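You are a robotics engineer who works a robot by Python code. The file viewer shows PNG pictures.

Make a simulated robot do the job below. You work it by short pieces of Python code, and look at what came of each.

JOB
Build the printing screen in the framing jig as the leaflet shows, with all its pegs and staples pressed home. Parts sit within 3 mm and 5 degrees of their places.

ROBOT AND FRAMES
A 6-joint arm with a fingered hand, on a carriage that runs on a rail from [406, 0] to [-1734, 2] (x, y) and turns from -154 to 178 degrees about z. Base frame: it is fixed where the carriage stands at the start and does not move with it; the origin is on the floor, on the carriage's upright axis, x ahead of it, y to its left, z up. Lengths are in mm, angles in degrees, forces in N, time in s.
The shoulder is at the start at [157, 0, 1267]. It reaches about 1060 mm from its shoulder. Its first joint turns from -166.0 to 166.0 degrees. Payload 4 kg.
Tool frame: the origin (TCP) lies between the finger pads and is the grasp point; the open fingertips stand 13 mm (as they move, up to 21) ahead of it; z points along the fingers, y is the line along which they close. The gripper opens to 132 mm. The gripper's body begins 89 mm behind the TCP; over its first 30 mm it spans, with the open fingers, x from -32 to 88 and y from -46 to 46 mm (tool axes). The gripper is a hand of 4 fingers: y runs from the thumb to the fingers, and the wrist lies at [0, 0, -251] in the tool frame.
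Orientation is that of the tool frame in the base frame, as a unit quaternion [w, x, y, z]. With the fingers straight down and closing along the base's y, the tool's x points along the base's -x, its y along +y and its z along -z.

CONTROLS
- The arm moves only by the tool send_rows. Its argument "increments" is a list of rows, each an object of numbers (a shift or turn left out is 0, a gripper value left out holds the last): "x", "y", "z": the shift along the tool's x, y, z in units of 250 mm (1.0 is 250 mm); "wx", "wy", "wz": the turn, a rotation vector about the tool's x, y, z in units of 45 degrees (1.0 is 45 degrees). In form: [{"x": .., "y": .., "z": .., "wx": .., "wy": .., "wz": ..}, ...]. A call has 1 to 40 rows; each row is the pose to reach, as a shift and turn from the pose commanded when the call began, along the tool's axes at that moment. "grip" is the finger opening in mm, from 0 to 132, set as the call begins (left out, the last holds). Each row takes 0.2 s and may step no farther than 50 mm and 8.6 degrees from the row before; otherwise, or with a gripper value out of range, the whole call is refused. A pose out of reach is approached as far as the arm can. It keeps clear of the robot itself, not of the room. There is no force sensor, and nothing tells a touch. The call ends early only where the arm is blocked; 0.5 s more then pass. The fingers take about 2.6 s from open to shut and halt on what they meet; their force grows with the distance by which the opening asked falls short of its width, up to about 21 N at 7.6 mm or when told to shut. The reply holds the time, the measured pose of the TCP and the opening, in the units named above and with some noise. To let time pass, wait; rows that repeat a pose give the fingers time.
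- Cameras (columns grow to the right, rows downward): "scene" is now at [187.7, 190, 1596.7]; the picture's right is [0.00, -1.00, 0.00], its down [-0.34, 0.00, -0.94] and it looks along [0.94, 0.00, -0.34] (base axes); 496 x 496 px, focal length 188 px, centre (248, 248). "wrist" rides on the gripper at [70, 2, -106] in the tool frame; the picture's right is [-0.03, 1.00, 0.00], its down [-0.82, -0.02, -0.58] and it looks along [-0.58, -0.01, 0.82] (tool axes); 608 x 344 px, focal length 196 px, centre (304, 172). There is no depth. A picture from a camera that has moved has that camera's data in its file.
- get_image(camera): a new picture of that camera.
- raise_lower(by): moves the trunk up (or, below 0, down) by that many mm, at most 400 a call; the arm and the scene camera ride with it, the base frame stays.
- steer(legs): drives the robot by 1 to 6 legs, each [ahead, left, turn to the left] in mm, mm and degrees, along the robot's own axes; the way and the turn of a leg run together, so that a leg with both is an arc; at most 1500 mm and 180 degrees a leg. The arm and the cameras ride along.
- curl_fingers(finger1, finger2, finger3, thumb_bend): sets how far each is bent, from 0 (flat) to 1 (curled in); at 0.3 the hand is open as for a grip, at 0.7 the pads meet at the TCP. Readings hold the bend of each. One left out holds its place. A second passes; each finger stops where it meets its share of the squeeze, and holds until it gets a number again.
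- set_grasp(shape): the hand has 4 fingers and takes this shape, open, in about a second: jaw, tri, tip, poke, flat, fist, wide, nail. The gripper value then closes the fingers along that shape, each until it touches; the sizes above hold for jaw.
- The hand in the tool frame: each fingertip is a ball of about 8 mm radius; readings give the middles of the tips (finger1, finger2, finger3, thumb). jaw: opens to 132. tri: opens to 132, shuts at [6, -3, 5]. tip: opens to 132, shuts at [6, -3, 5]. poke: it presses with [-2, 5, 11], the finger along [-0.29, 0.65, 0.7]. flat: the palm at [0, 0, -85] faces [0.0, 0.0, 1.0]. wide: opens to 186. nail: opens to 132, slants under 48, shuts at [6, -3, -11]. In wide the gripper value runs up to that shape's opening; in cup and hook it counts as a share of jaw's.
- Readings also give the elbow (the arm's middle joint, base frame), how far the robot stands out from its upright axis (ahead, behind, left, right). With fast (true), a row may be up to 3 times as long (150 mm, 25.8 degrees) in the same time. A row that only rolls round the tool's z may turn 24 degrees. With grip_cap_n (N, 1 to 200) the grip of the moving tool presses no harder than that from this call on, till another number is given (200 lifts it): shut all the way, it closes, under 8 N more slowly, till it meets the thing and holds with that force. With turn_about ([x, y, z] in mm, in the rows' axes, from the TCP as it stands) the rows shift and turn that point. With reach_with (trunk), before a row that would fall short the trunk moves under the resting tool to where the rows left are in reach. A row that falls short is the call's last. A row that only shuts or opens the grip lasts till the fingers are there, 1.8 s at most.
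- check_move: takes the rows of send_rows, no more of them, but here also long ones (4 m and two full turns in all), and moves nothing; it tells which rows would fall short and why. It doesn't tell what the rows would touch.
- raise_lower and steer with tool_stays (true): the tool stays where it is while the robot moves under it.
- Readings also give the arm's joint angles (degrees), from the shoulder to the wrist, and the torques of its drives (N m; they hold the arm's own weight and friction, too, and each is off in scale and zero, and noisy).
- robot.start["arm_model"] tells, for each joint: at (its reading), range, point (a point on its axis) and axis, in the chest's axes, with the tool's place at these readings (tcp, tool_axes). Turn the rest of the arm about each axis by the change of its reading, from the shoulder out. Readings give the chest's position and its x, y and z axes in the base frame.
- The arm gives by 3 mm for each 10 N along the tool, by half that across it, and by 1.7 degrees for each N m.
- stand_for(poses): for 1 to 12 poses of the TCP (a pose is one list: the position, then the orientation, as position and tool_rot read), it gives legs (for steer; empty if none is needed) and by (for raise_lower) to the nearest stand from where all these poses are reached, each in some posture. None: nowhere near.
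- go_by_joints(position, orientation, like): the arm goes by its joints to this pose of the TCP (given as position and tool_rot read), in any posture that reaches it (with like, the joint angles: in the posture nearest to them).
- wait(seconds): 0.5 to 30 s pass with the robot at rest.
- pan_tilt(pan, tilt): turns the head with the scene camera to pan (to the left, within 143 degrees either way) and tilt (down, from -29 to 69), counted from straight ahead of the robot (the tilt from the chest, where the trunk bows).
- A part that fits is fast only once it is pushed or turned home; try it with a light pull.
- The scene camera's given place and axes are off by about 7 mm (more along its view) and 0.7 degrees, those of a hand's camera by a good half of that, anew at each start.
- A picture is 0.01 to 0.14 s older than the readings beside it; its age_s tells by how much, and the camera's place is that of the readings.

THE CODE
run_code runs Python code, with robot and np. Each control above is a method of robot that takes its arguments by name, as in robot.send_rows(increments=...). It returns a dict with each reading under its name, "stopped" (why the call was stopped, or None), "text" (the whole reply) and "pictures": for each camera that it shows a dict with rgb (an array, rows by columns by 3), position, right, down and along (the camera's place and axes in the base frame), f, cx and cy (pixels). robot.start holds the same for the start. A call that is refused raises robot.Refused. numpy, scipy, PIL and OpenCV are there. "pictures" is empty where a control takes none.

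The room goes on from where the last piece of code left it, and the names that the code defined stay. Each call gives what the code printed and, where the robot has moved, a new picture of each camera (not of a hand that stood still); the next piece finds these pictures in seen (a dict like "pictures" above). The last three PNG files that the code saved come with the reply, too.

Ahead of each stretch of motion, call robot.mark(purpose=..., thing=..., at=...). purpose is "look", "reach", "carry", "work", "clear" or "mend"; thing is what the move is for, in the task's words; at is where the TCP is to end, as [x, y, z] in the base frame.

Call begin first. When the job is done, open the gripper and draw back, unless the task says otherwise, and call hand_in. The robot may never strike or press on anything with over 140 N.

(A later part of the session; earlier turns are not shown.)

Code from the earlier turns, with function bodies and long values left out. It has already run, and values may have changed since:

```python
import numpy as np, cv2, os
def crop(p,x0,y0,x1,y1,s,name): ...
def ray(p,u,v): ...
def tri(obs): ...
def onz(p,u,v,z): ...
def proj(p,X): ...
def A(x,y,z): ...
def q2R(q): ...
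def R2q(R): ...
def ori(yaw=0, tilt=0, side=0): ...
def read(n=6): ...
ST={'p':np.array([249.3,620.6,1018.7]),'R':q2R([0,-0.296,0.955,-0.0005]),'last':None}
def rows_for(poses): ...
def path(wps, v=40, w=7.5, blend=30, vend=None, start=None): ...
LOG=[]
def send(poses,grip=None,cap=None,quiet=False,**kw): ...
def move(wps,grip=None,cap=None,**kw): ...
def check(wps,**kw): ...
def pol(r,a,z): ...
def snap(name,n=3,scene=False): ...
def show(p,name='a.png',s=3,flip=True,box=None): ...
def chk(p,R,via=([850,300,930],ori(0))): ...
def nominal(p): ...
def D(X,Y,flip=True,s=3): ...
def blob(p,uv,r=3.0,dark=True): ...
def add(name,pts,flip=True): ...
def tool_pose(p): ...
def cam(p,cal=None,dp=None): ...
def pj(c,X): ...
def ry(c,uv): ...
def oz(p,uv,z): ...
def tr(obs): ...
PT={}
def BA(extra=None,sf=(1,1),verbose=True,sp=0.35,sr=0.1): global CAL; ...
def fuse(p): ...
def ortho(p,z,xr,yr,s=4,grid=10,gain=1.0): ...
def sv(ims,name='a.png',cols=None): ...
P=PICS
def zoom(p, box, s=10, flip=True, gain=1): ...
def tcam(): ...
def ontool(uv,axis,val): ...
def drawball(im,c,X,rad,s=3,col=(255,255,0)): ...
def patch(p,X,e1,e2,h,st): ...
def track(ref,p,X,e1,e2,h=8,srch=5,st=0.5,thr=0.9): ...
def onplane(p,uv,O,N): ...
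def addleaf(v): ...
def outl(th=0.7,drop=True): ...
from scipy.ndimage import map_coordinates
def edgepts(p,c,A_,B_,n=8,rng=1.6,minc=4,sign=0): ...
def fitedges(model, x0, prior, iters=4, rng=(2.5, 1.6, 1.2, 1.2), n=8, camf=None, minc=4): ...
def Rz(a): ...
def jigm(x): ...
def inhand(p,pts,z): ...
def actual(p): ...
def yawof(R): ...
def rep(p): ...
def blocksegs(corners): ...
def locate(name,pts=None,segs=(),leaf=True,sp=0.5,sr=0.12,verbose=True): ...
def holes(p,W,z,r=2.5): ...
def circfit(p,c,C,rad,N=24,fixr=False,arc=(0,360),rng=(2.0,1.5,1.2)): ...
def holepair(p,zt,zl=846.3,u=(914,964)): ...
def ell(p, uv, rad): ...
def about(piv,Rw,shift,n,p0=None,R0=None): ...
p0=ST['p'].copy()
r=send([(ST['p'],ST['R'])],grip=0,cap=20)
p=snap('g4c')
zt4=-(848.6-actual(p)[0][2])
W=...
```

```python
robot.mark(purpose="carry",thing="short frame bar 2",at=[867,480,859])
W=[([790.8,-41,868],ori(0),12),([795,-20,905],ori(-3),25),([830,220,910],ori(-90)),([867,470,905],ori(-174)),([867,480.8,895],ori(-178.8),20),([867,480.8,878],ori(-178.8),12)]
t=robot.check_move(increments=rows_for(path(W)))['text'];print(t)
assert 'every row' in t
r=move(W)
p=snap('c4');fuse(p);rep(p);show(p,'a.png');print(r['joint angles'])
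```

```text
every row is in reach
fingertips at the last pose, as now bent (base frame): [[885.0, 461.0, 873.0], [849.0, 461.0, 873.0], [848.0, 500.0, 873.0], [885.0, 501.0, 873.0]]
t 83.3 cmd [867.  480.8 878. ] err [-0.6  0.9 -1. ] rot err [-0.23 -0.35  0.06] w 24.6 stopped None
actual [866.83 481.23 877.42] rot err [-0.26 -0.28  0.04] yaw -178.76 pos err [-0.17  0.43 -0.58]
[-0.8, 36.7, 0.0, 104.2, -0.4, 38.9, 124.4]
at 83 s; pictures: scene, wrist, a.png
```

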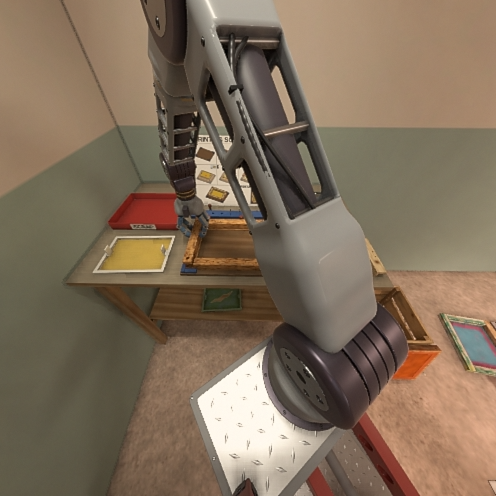

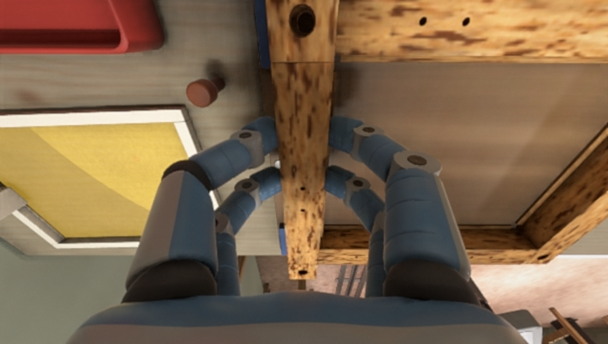

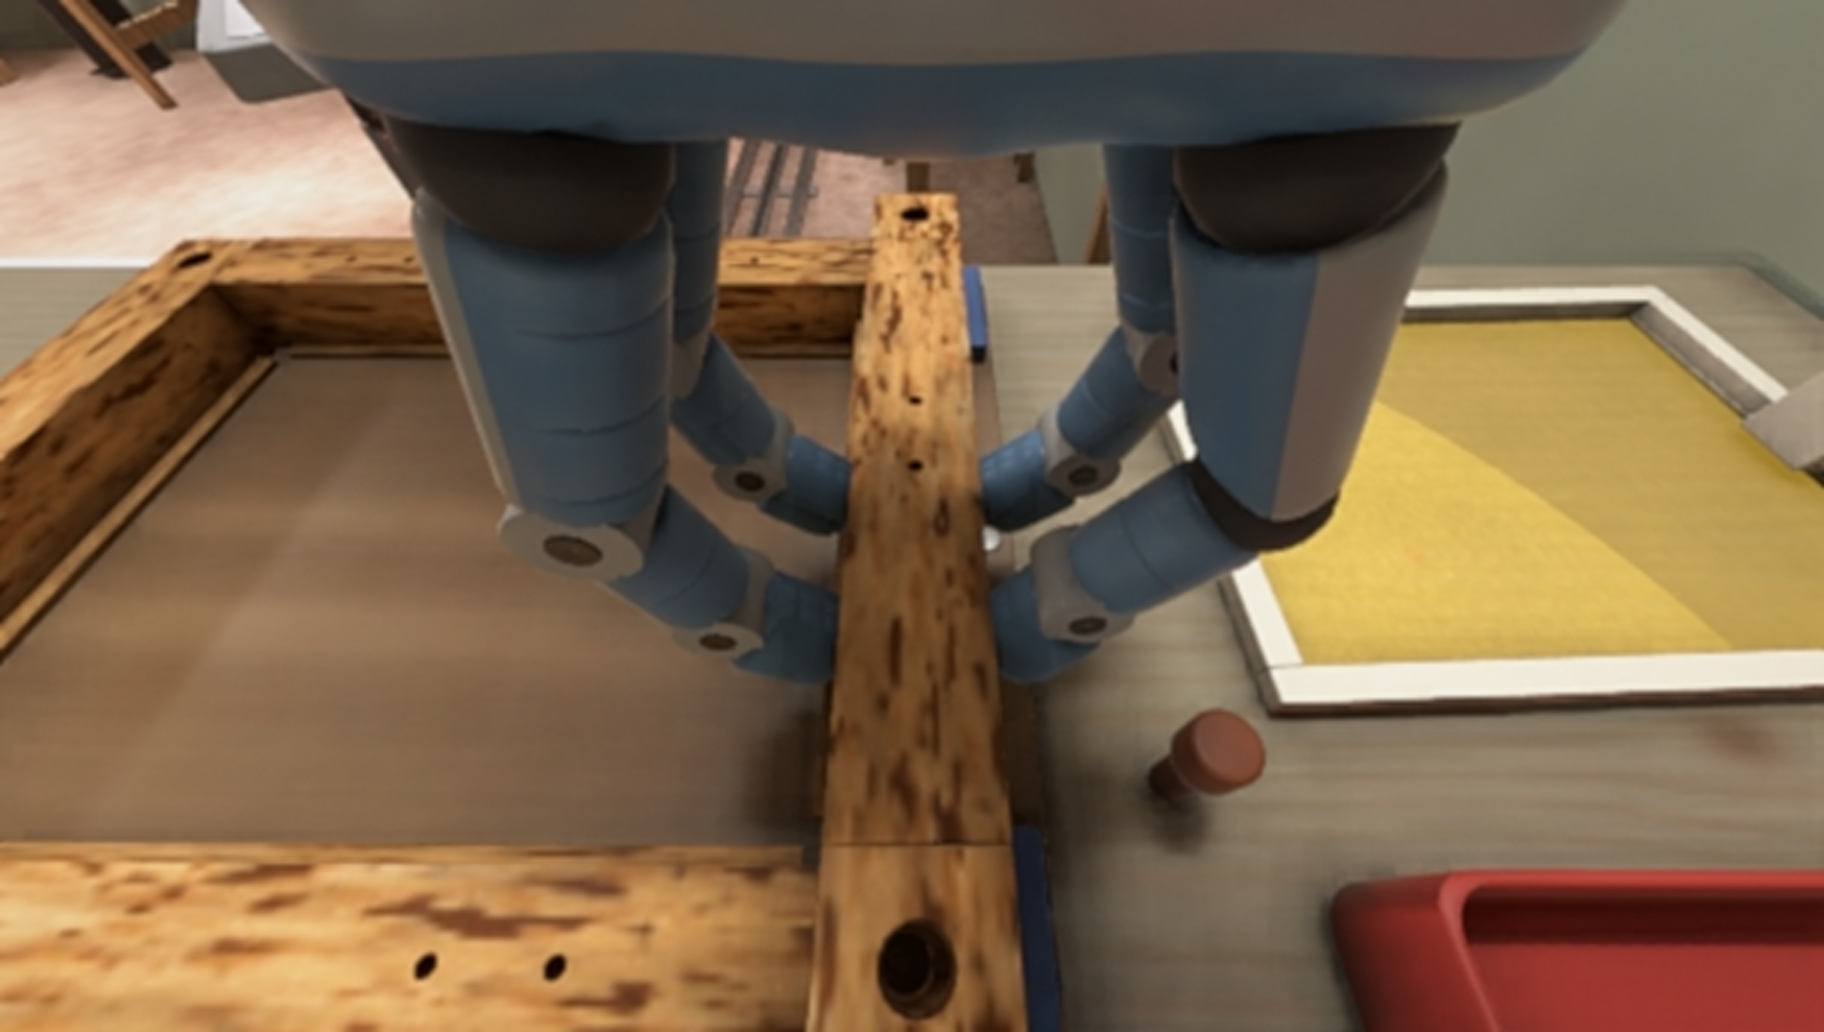

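```python
def bigdark(p,uv,r):
    # centre of a big hole in bright wood: threshold and fit an ellipse
    s=6;u0,v0=int(uv[0]-r-5),max(int(uv[1]-r-5),0)
    w=cv2.resize(p['rgb'][v0:int(uv[1]+r+6),u0:int(uv[0]+r+6),0].astype(np.float32),None,fx=s,fy=s,interpolation=cv2.INTER_CUBIC)
    c=np.array([(uv[0]-u0)*s,(uv[1]-v0)*s]);pts=[]
    for a in np.linspace(0,2*np.pi,48,endpoint=False):
        t=np.arange(0.55*r*s,(r+3)*s);q=c+t[:,None]*[np.cos(a),np.sin(a)]
        v=map_coordinates(w,[q[:,1]-.5,q[:,0]-.5],order=1,mode='nearest');g=v[6:]-v[:-6]
        g=g*(v[6:]>0.6*np.percentile(w,75));pts.append(q[g.argmax()+3])
    pts=np.array(pts,np.float32)
    for i in range(3):
        (x,y),(a,b),an=cv2.fitEllipse(pts);d=(pts-[x,y])@Rz(an).as_matrix()[:2,:2];e=abs(np.hypot(d[:,0]/a*2,d[:,1]/b*2)-1);pts=pts[e<max(np.percentile(e,85),0.02)]
    return (u0+(x+0.0)/s,v0+(y+0.0)/s),(round(a/s,1),round(b/s,1))
def bar4(p,zb):
    t,R=actual(p);un,sz=bigdark(p,D(918,969),17)
    H=np.r_[[ontool(un,2,zt4)],inhand(p,[(915,465,3),(915,400,3),(915,214,6)],zt4)];print(sz,H.round(2).tolist())
    print('bar',(t+R.apply(H)).round(2).tolist())
    print('long',holes(p,[(941.7,421),(941.6,399),(731,421.5)],860.5).round(2).tolist())
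bar4(p,0)
sv([zoom(p,(780,800,1100,1032),8,gain=1.5),zoom(p,(720,140,1040,372),8,gain=1.5)],'b.png')
```

```text
(26.7, 33.0) [[74.37, 1.52, -1.99], [-20.1, -0.18, -1.99], [-42.21, -0.6, -1.99], [-134.89, -2.88, -1.99]]
bar [[941.21, 481.34, 879.77], [846.72, 480.98, 879.31], [824.61, 480.92, 879.21], [731.89, 481.19, 878.76]]
long [[941.83, 419.86, 860.5], [941.72, 397.75, 860.5], [732.08, 420.4, 860.5]]
at 83 s; pictures: b.png
```

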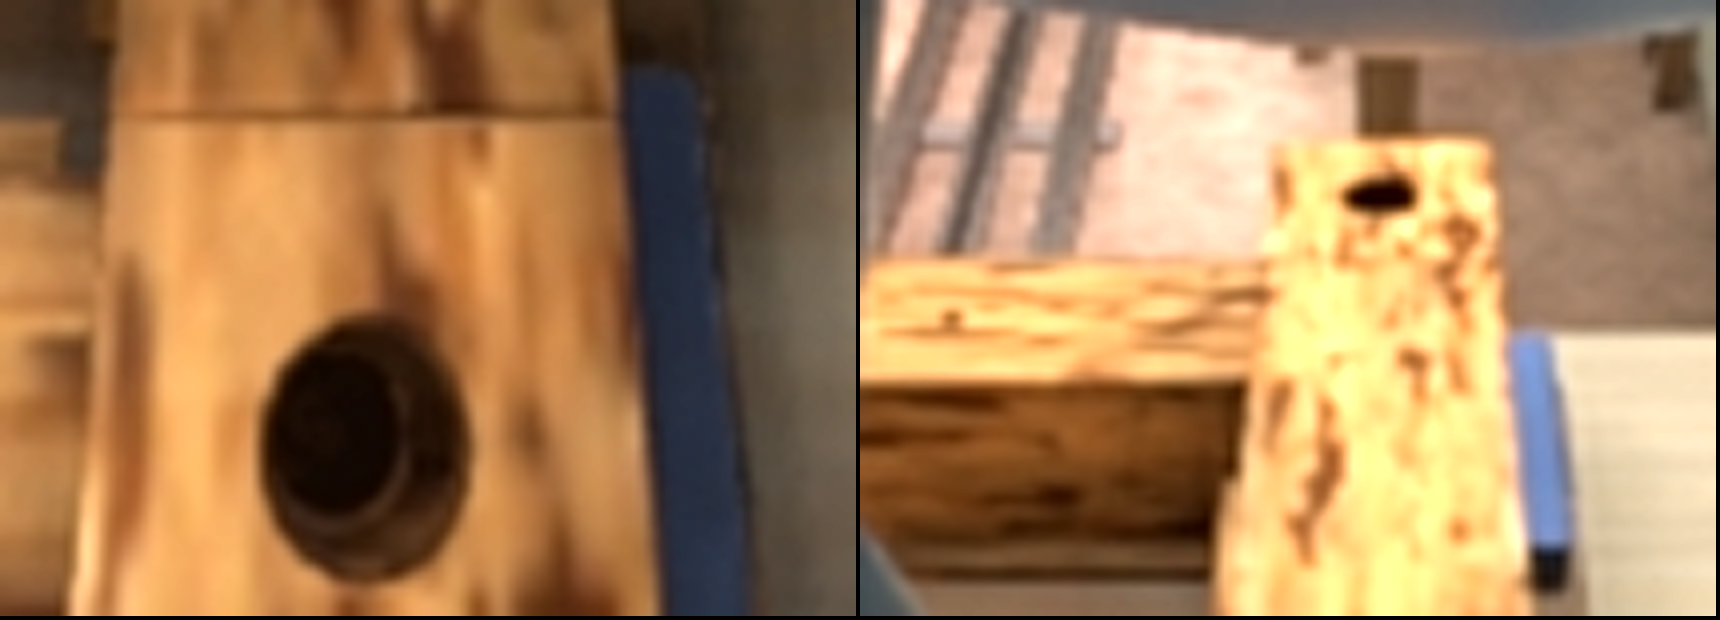

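```python
r=move([([867.5,480.2,875],ori(-179.05),4),([867.5,480.2,870],ori(-179.05),4)]);print(r['joint torques'],LOG[-2][5])
p=snap('c4b');fuse(p);rep(p);bar4(p,0)
sv([zoom(p,(780,800,1100,1032),8,gain=1.5),zoom(p,(720,140,1040,372),8,gain=1.5)],'b.png')
```

```text
t 84.5 cmd [867.5 480.2 870. ] err [ 0.6 -0.3 -0.1] rot err [-0.12  0.11 -0.26] w 24.6 stopped None
[-1.76, -33.72, 0.24, -9.51, -0.18, 0.0, 0.14] [-1.8, -35.03, 0.43, -9.89, -0.21, 0.05, 0.16]
actual [868.87 479.47 869.56] rot err [-0.21  0.15 -0.23] yaw -179.28 pos err [ 1.37 -0.73 -0.44]
(26.7, 33.2) [[74.36, 1.54, -1.99], [-20.09, -0.17, -1.99], [-42.21, -0.59, -1.99], [-134.88, -2.88, -1.99]]
bar [[943.25, 478.87, 871.35], [848.79, 479.4, 871.6], [826.66, 479.54, 871.66], [733.97, 480.66, 871.89]]
long [[942.97, 419.21, 860.5], [942.89, 397.02, 860.5], [732.41, 420.0, 860.5]]
at 85 s; pictures: scene, wrist, b.png
```

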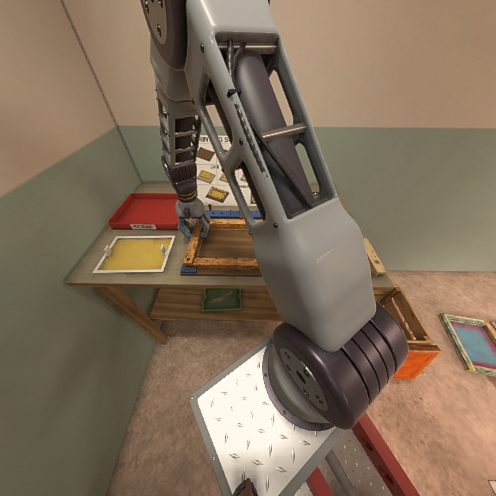

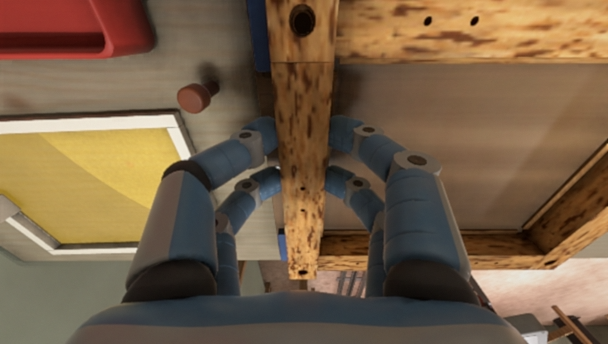

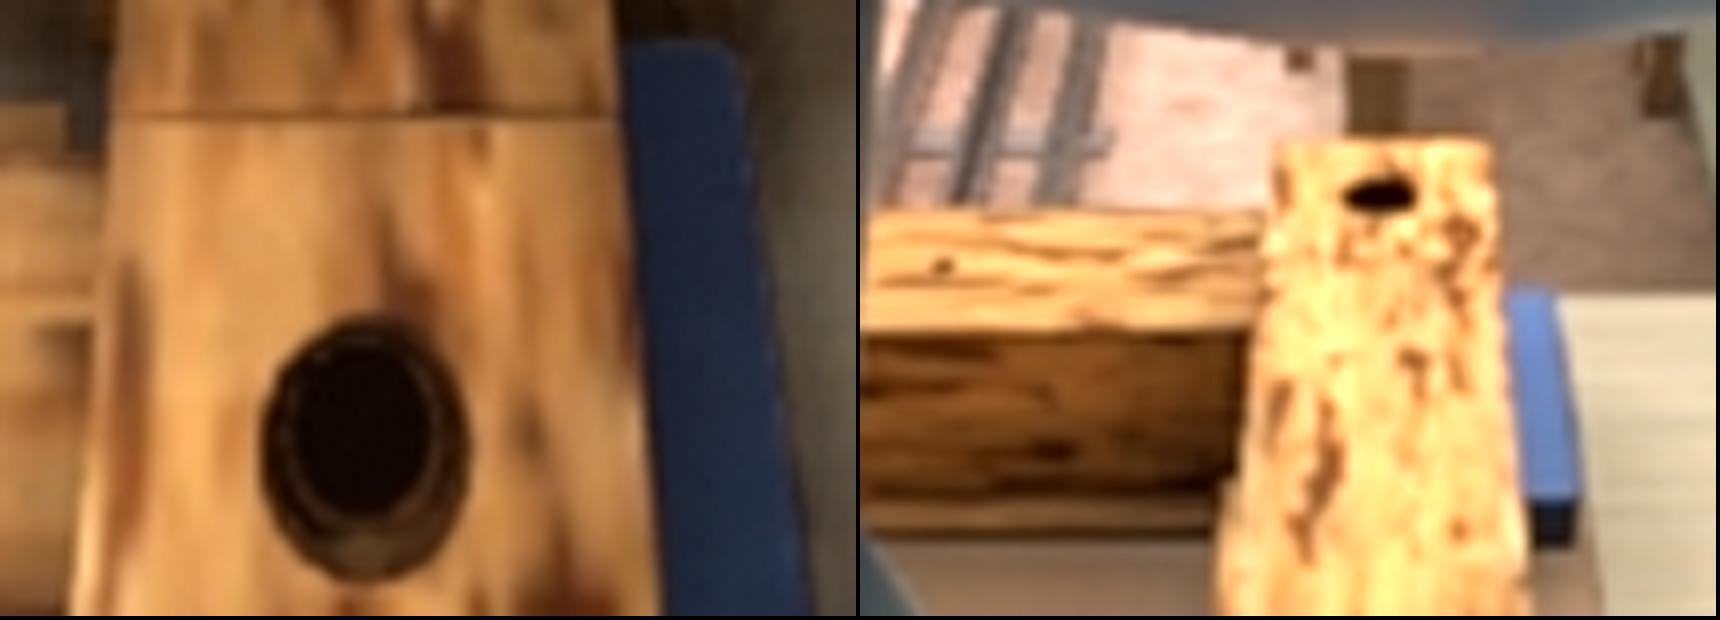

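```python
r=move([([867.2,479.3,869],ori(-178.7),1.5),([867.2,479.3,860.5],ori(-178.7),4)]);print(r['joint torques'])
p=snap('c4c');fuse(p);rep(p);bar4(p,0)
sv([zoom(p,(780,800,1100,1032),8,gain=1.5),zoom(p,(720,140,1040,372),8,gain=1.5)],'b.png')
```

```text
t 85.7 cmd [867.2 479.3 860.5] err [0.6 0.3 0.3] rot err [-0.12  0.11 -0.15] w 24.6 stopped None
[-1.27, -33.82, 0.82, -9.17, -0.31, 0.24, 0.03]
actual [868.17 478.71 861.36] rot err [-0.16  0.15 -0.15] yaw -178.85 pos err [ 0.97 -0.59  0.86]
(26.4, 33.4) [[74.19, 1.27, -1.99], [-20.28, -0.3, -1.99], [-42.57, -0.78, -1.99], [-137.0, -2.99, -1.99]]
bar [[942.38, 478.93, 863.15], [847.89, 478.61, 863.4], [825.6, 478.64, 863.46], [731.15, 478.96, 863.7]]
long [[941.97, 418.49, 860.5], [941.9, 396.16, 860.5], [729.43, 418.85, 860.5]]
at 86 s; pictures: scene, wrist, b.png
```

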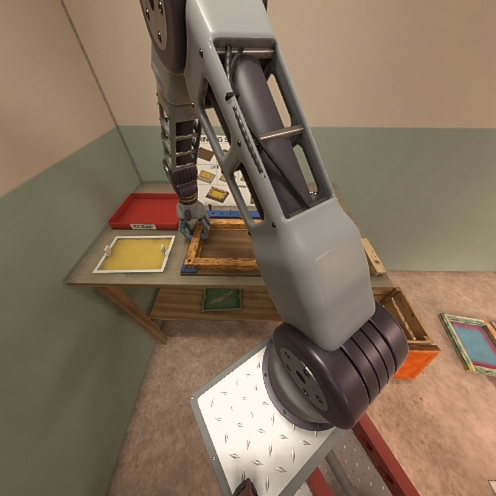

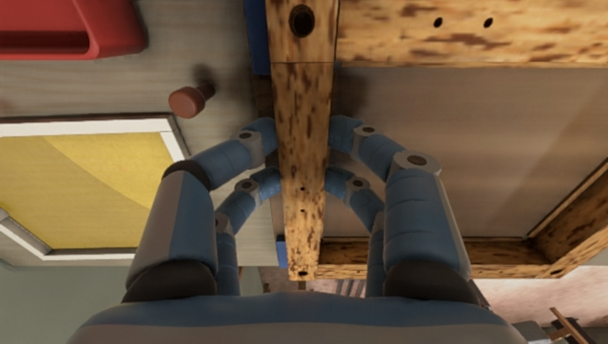

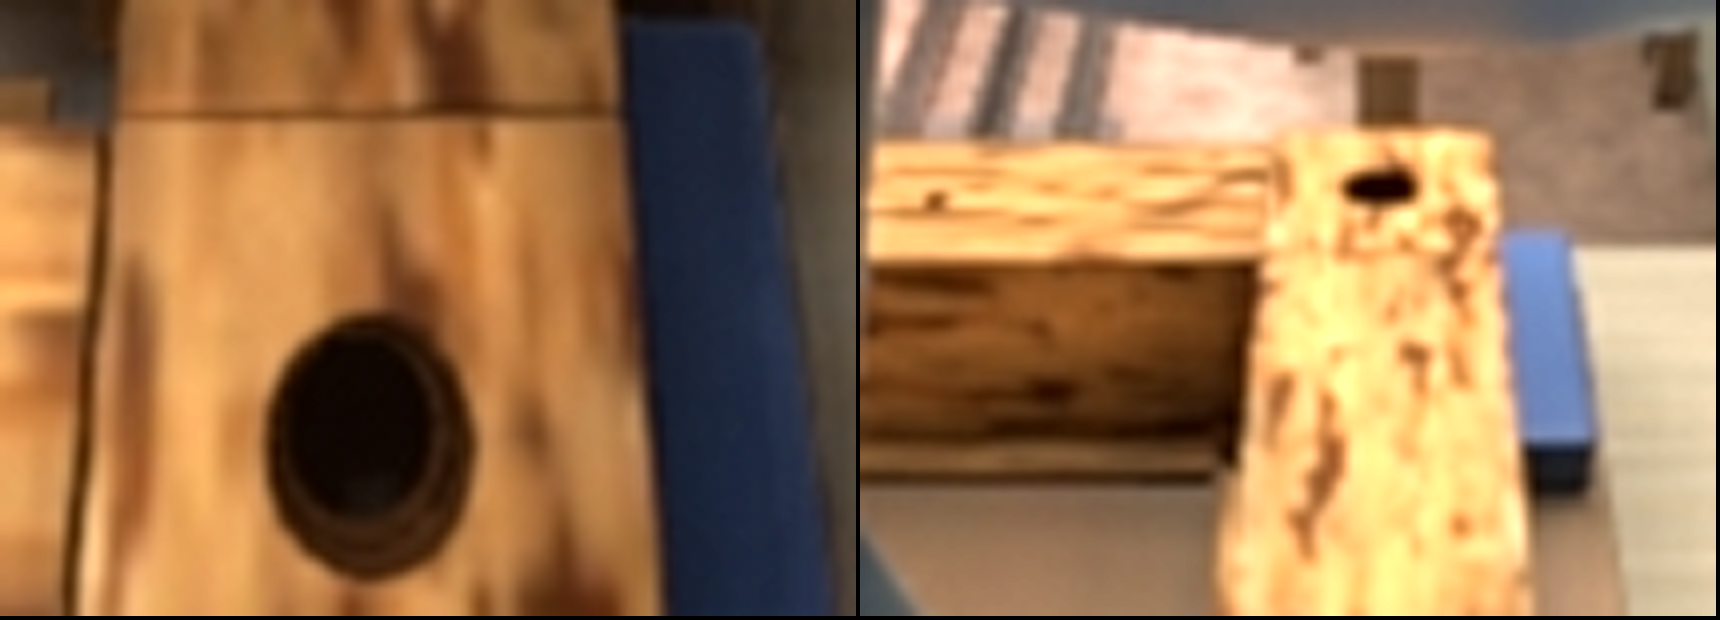

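```python
r=send([(np.array([866.9,478.6,860]),ori(-178.75)),(np.array([866.9,478.5,858.5]),ori(-178.75)),(np.array([866.9,478.5,857]),ori(-178.75))]);print(r['joint torques'])
p=snap('c4d');fuse(p);rep(p);bar4(p,0)
sv([zoom(p,(780,800,1100,1032),8,gain=1.5),zoom(p,(720,140,1040,372),8,gain=1.5)],'b.png');show(p)
```

```text
t 86.6 cmd [866.9 478.5 857. ] err [0.3 0.7 1.7] rot err [-0.    0.11 -0.1 ] w 24.7 stopped None
[0.45, -29.88, 0.51, -6.67, -0.5, 0.23, -0.02]
actual [867.16 478.77 858.77] rot err [-0.06  0.07 -0.08] yaw -178.83 pos err [0.26 0.27 1.77]
(26.3, 33.5) [[74.2, 1.22, -1.99], [-20.56, -0.39, -1.99], [-42.96, -0.77, -1.99], [-137.39, -3.12, -1.99]]
bar [[941.37, 479.06, 860.66], [846.6, 478.74, 860.78], [824.19, 478.68, 860.81], [729.74, 479.1, 860.93]]
long [[942.08, 419.69, 860.5], [941.99, 397.52, 860.5], [731.45, 419.69, 860.5]]
at 87 s; pictures: scene, wrist, b.png, a.png
```

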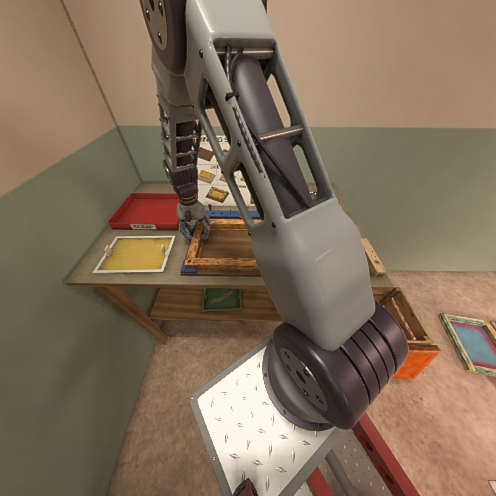

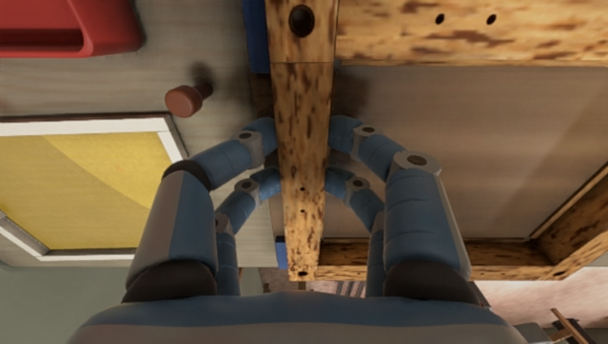

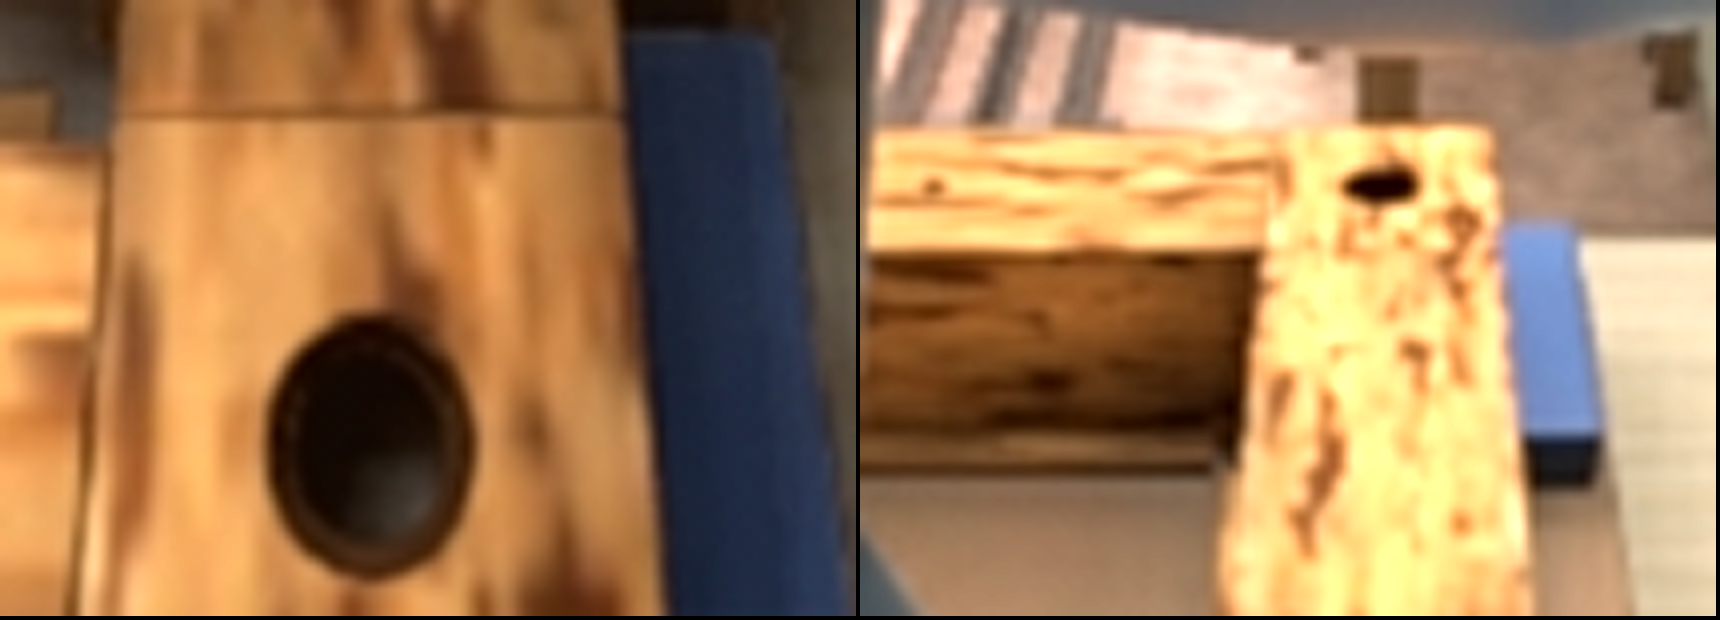

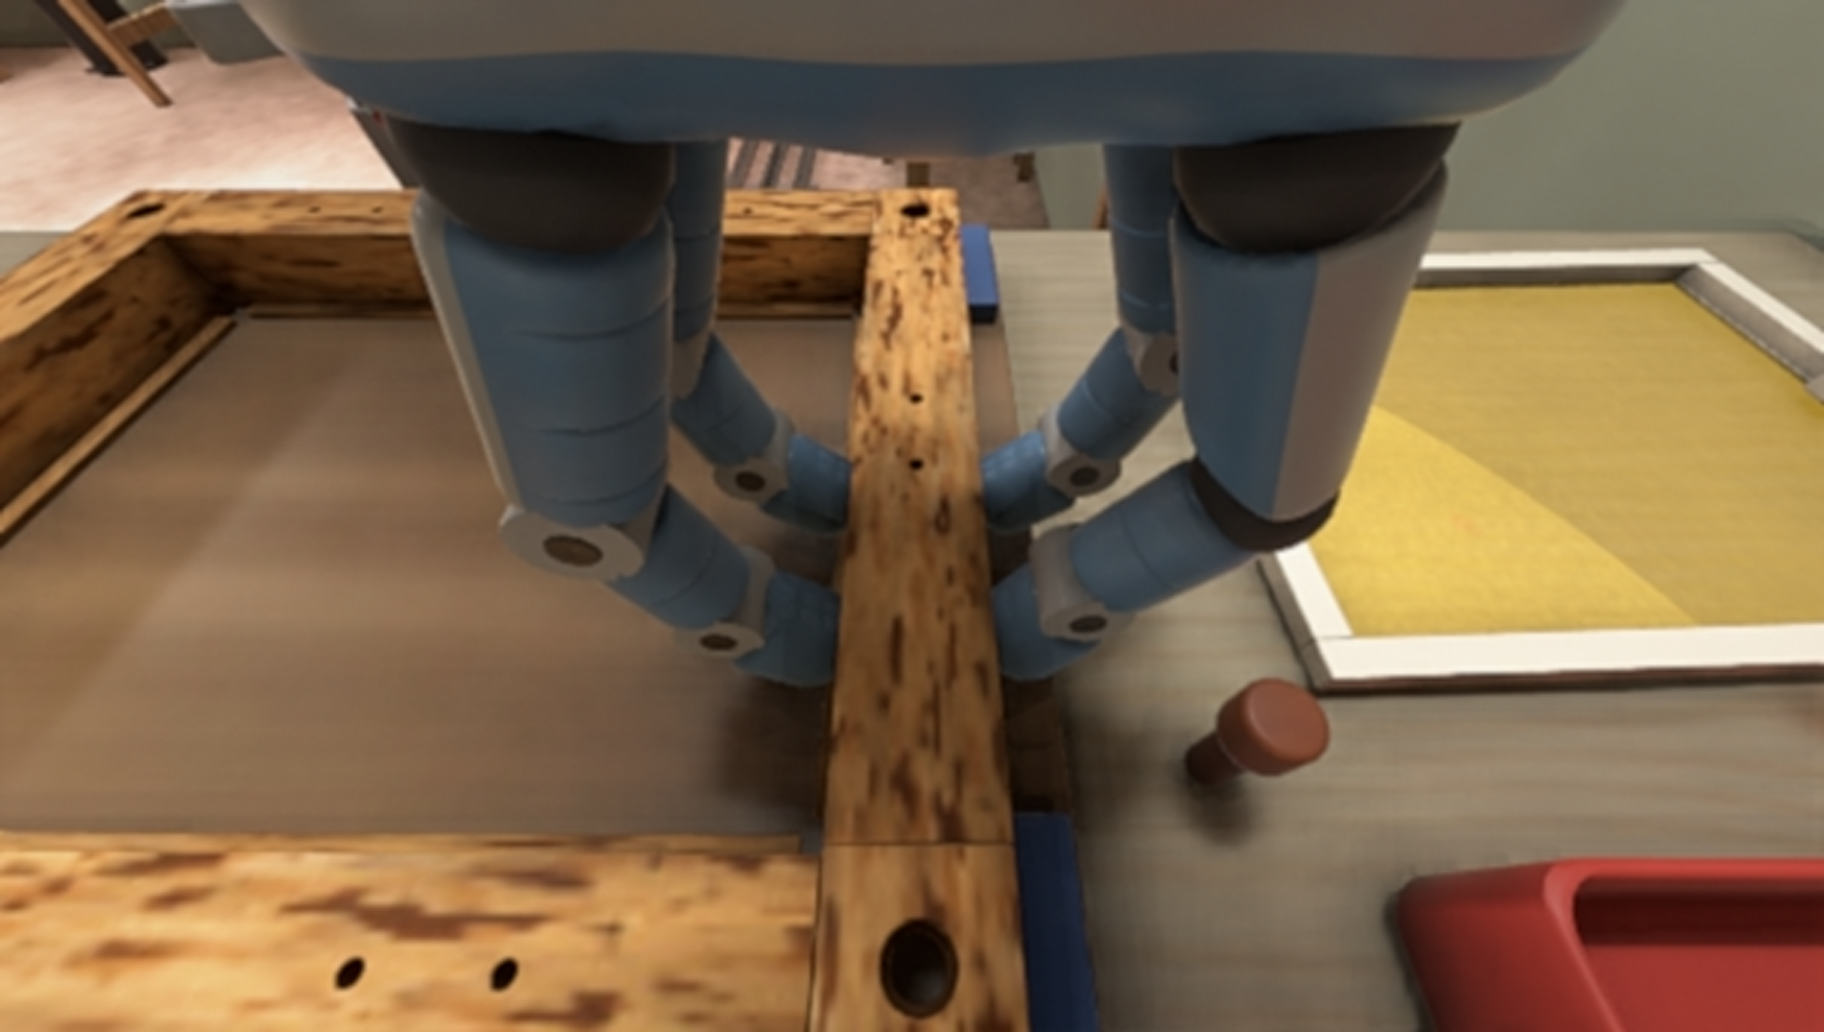

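```python
robot.mark(purpose="clear",thing="short frame bar 2",at=[880,500,905])
p0=ST['p'].copy()
send([(p0+[0.2,0.4,1.0],ST['R'])]*3,grip=38)
robot.mark(purpose="reach",thing="peg 1",at=[906,546,856])
move([(p0+[0,0,24],None,12),([895,530,915],ori(-160))])
r=robot.set_grasp(shape='tri');ST['last']=r;print(r['fingertips'],r['bend'])
p=snap('t0');fuse(p);rep(p);show(p,'a.png')
```

```text
t 87.7 cmd [867.1 478.9 858. ] err [-0.4 -0.3 -0.1] rot err [ 0.   0.  -0.1] w 37.6 stopped None
t 89.5 cmd [895. 530. 915.] err [ 1.1 -0.9 -1.1] rot err [-0.25  0.07  0.15] w 37.9 stopped None
[[18.4, 73.2, 6.0], [-18.7, 73.2, 6.6], [-17.6, -73.2, 5.5], [17.8, -73.2, 6.2]] [0.31, 0.31, 0.31, 0.32]
actual [895.81 529.13 914.3 ] rot err [-0.21  0.02  0.06] yaw -159.94 pos err [ 0.81 -0.87 -0.7 ]
at 90 s; pictures: scene, wrist, a.png
```

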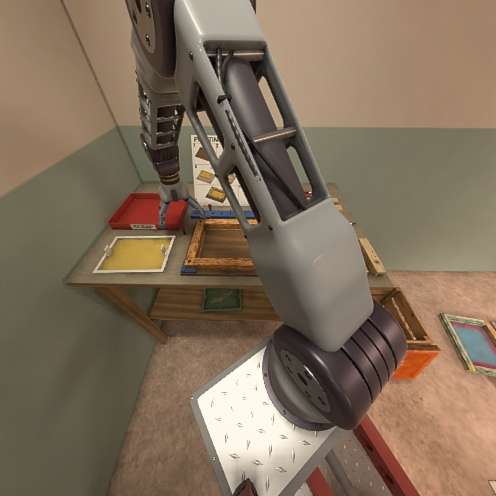

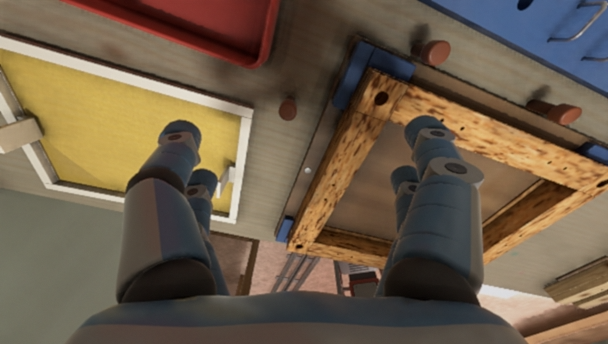

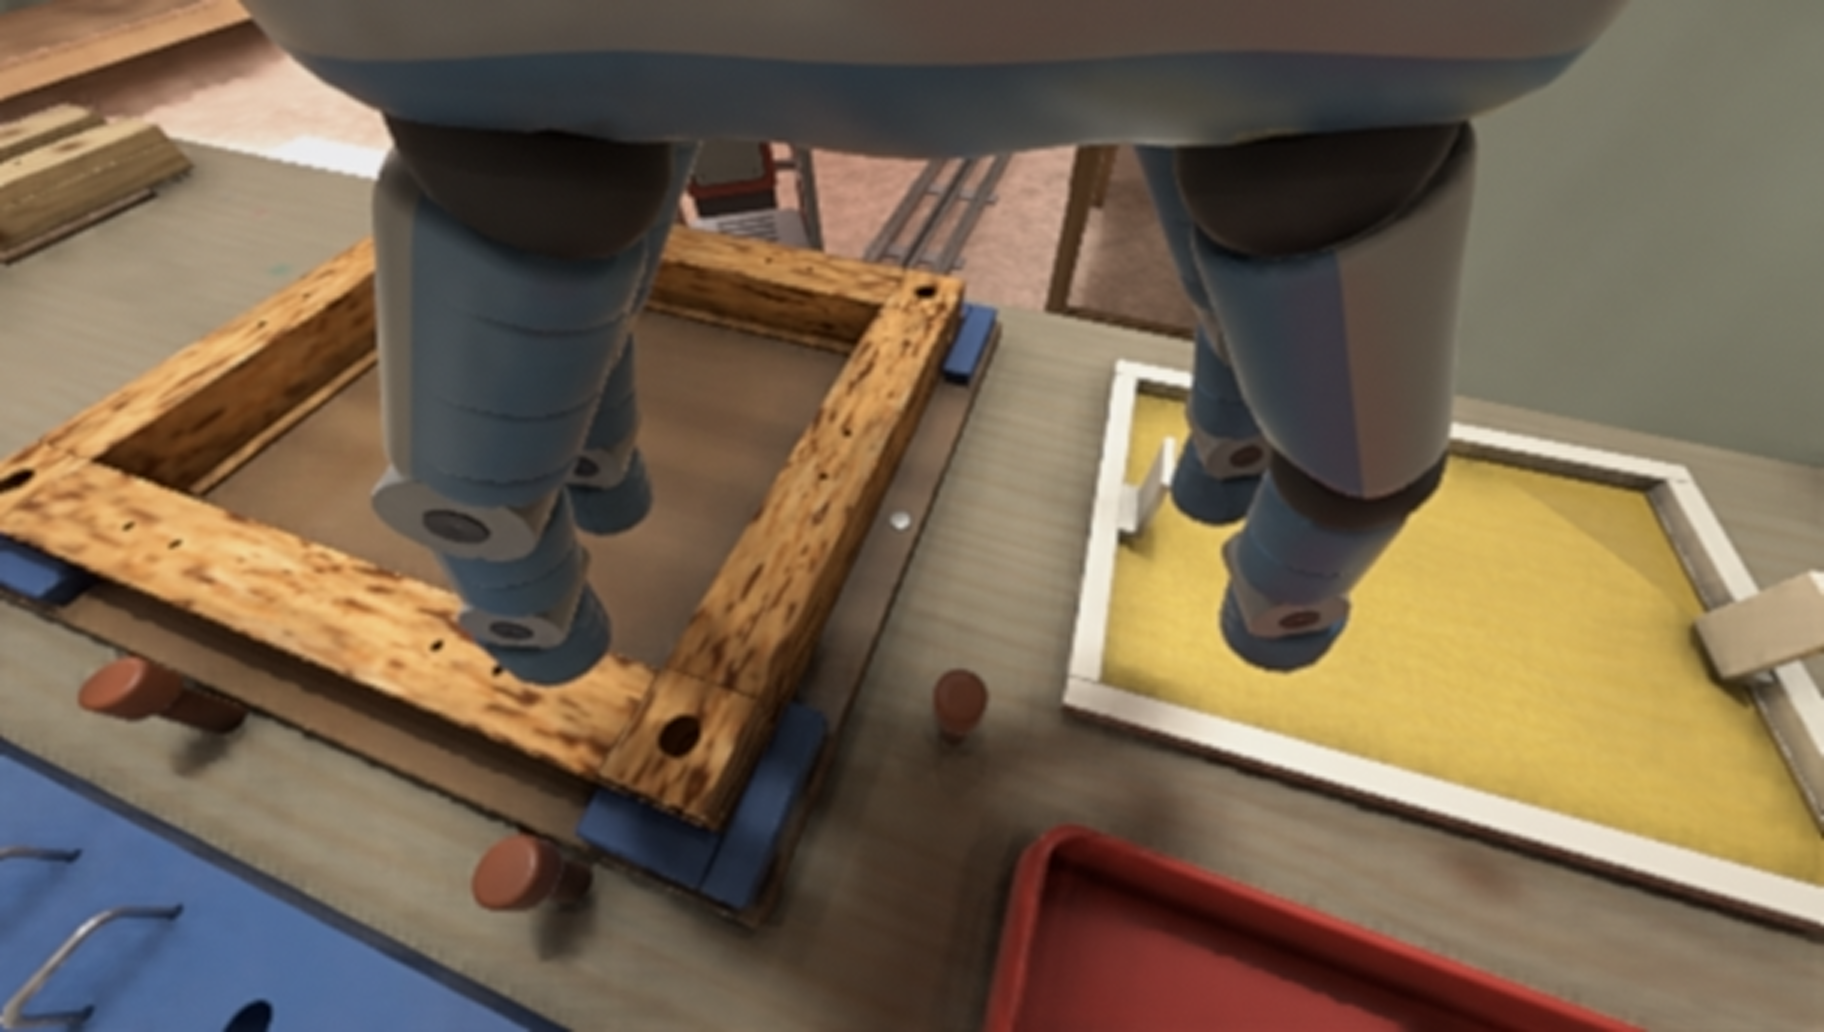

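```python
def cylsegs(o,C,ax,r,h0,h1,top=True,bot=True,sides=True,n=6,trim=1.0):
    # silhouette of a cylinder from C+h0*ax to C+h1*ax (h1 = top), seen from o
    C=np.array(C,float);ax=np.array(ax,float);d=o-C;d=d-ax*(d@ax);L=np.linalg.norm(d);e1=d/L;e2=np.cross(ax,e1)
    a0=np.arccos(min(r/L,1));pt=lambda a,h,rr=r:C+ax*h+rr*(np.cos(a)*e1+np.sin(a)*e2);out=[]
    if sides:
        for s in (1,-1): out.append((pt(s*a0,h0+trim),pt(s*a0,h1-trim)))
    if top:
        for a in np.linspace(a0+0.3,2*np.pi-a0-0.3,n): out.append((pt(a-.08,h1),pt(a+.08,h1)))
    if bot:
        for a in [-a0+0.25,-a0+0.55,a0-0.55,a0-0.25]: out.append((pt(a-.08,h0),pt(a+.08,h0)))
    return out
def pegfit(views,x0):
    def m(x):
        out=[]
        for v in views:
            o=cam(P[v])[0];out+=[(v,a,b) for a,b in cylsegs(o,[x[0],x[1],x[2]],[0,0,1],x[3],-x[4],0,bot=True)]
        return out
    x,e=fitedges(m,x0,[4,4,3,1,2],iters=5,rng=(3,2,1.5,1.2),n=2);return x.round(2),np.round(np.median([abs(b) for a,b in e if b is not None]),2)
locate('t0',segs=blocksegs([(1,1,'cd'),(-1,1,'d'),(1,-1,'c')]),leaf=False)
print(pegfit(['c4','c4d','t0','c1b','c1c','d1','peg1'],[906.5,546,856,7.5,10]))
print(pegfit(['t0','c1b','c1c','d1','rack1','bars1'],[982,455,856,7.5,10]))
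print(pegfit(['t0','c1','c1b','c1c','d1','rack1'],[981,315,856,7.5,10]))
print(pegfit(['bars1','bars2','g1','g1c','leaf1','peg1'],[1067.5,463.5,856,7.5,10]))
sv([zoom(P['c1c'],(780,130,1100,410),8,gain=1.3),zoom(P['c4d'],(1120,620,1440,900),8,gain=1.3)],'a.png')
```

```text
t0 n 0 18 dp [-0.85  0.5  -0.13  0.03  0.01 -0.05] rms 0.64
actual [894.95 529.63 914.17] rot err [-0.18  0.03  0.01] yaw -159.99 pos err [-0.05 -0.37 -0.83]
(array([904.67, 546.39, 857.69,   7.63,  10.41]), np.float64(0.2))
(array([981.66, 454.84, 857.46,   7.56,  10.79]), np.float64(0.13))
(array([980.27, 314.33, 856.94,   7.89,  10.84]), np.float64(0.3))
(array([1066.8 ,  462.45,  857.52,    7.43,   10.9 ]), np.float64(0.15))
at 90 s; pictures: a.png
```

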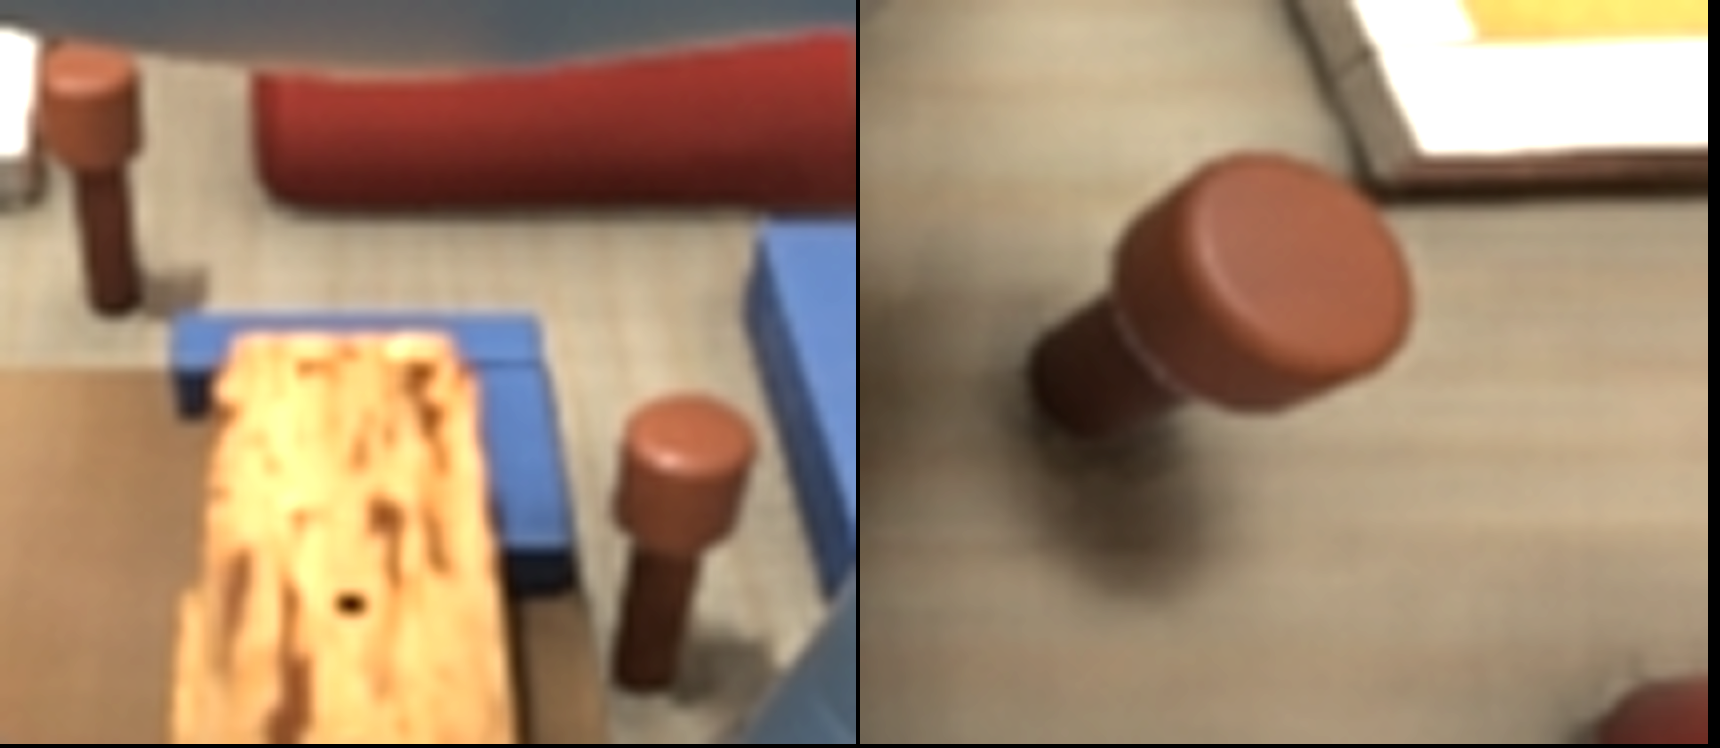

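```python
r=move([([893,546,895],ori(-180+0.5)),([893,546,885],ori(-180+0.5),10)],grip=30)
r=robot.wait(seconds=1.0);ST['last']=r
print(r['fingertips'],r['bend'],r['gripper_width'])
p=snap('t1');fuse(p);rep(p);show(p,'a.png')
```

```text
t 92.1 cmd [893. 546. 885.] err [-1.5  0.  -0.2] rot err [-0.11 -0.    0.07] w 45.7 stopped None
[[18.5, 22.3, 4.9], [-18.0, 23.4, 4.2], [-17.7, -22.9, 5.4], [17.9, -23.4, 4.7]] [0.61, 0.61, 0.61, 0.61] 30.2
actual [892.42 545.72 884.81] rot err [-0.23  0.09  0.18] yaw -179.32 pos err [-0.58 -0.28 -0.19]
at 93 s; pictures: scene, wrist, a.png
```

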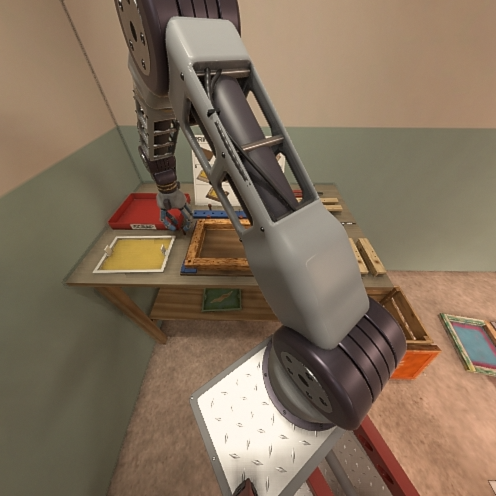

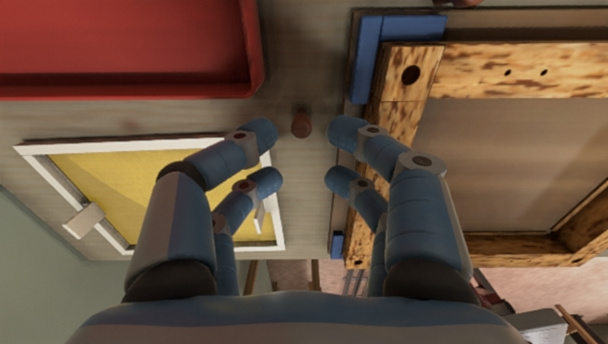

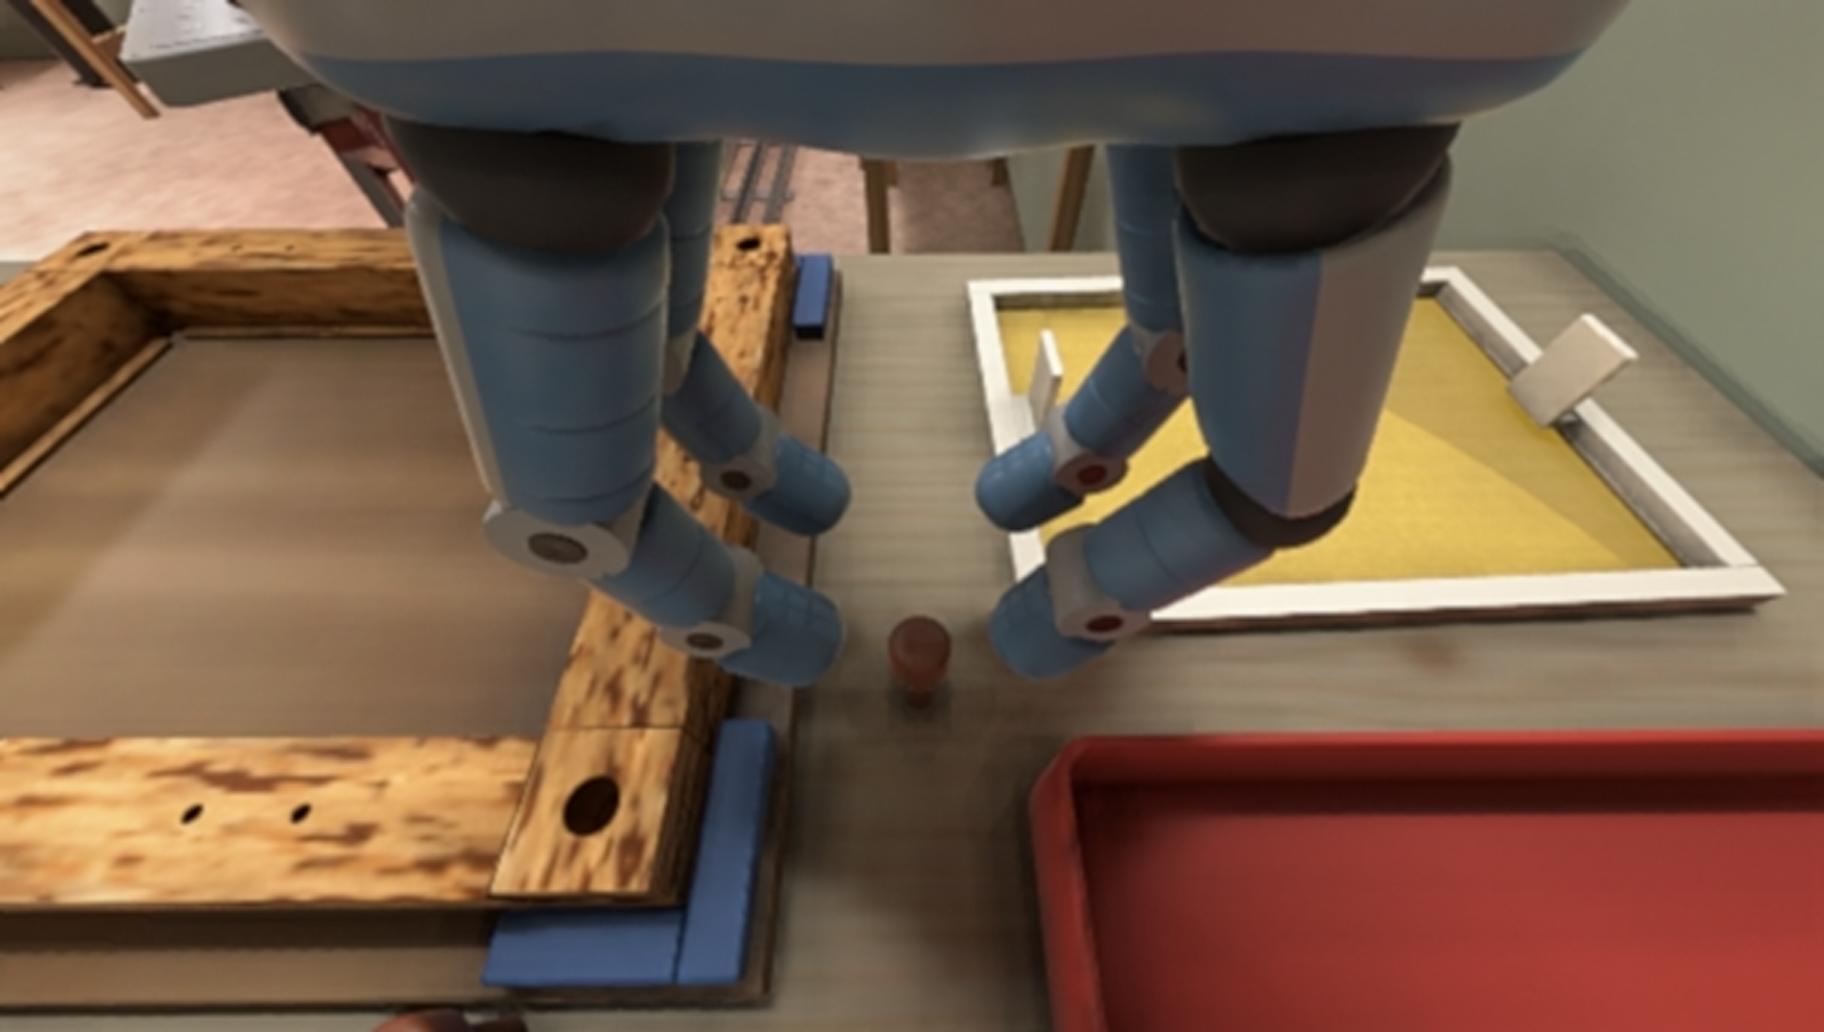

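```python
def pegxy(name,xy,z=857.5):
    def m(x):
        o=cam(P[name])[0];return [(name,a,b) for a,b in cylsegs(o,[x[0],x[1],z],[0,0,1],x[2],-10.8,0,bot=True)]
    x,e=fitedges(m,[xy[0],xy[1],7.6],[4,4,0.3],iters=4,rng=(3,2,1.5,1.2),n=2,minc=2);return x.round(2),np.round(np.median([abs(b) for a,b in e if b is not None]),2)
p=P['t1']
print(pegxy('t1',(904.7,546.4)))
print(circfit(p,cam(p),[941.5,479,860.5],5))
locate('t1',segs=blocksegs([(1,1,'cd'),(-1,1,'d')]),leaf=False)
print(pegxy('t1',(904.7,546.4)))
print(circfit(p,cam(p),[941.5,479,860.5],5), holes(p,[(941.7,420),(941.6,398)],860.5).round(2))
```

```text
(array([904.36, 546.67,   7.45]), np.float64(0.17))
(array([940.46, 478.76,   5.56]), 24, 0.11)
t1 n 0 18 dp [ 0.16 -0.    0.01 -0.   -0.03 -0.05] rms 0.31
actual [892.58 545.72 884.82] rot err [-0.23  0.07  0.13] yaw -179.37 pos err [-0.42 -0.28 -0.18]
(array([904.53, 546.66,   7.45]), np.float64(0.17))
(array([940.56, 478.7 ,   5.56]), 24, 0.09) [[941.57 419.62 860.5 ]
 [941.5  397.49 860.5 ]]
at 93 s; pictures: none, as the robot has not moved
```

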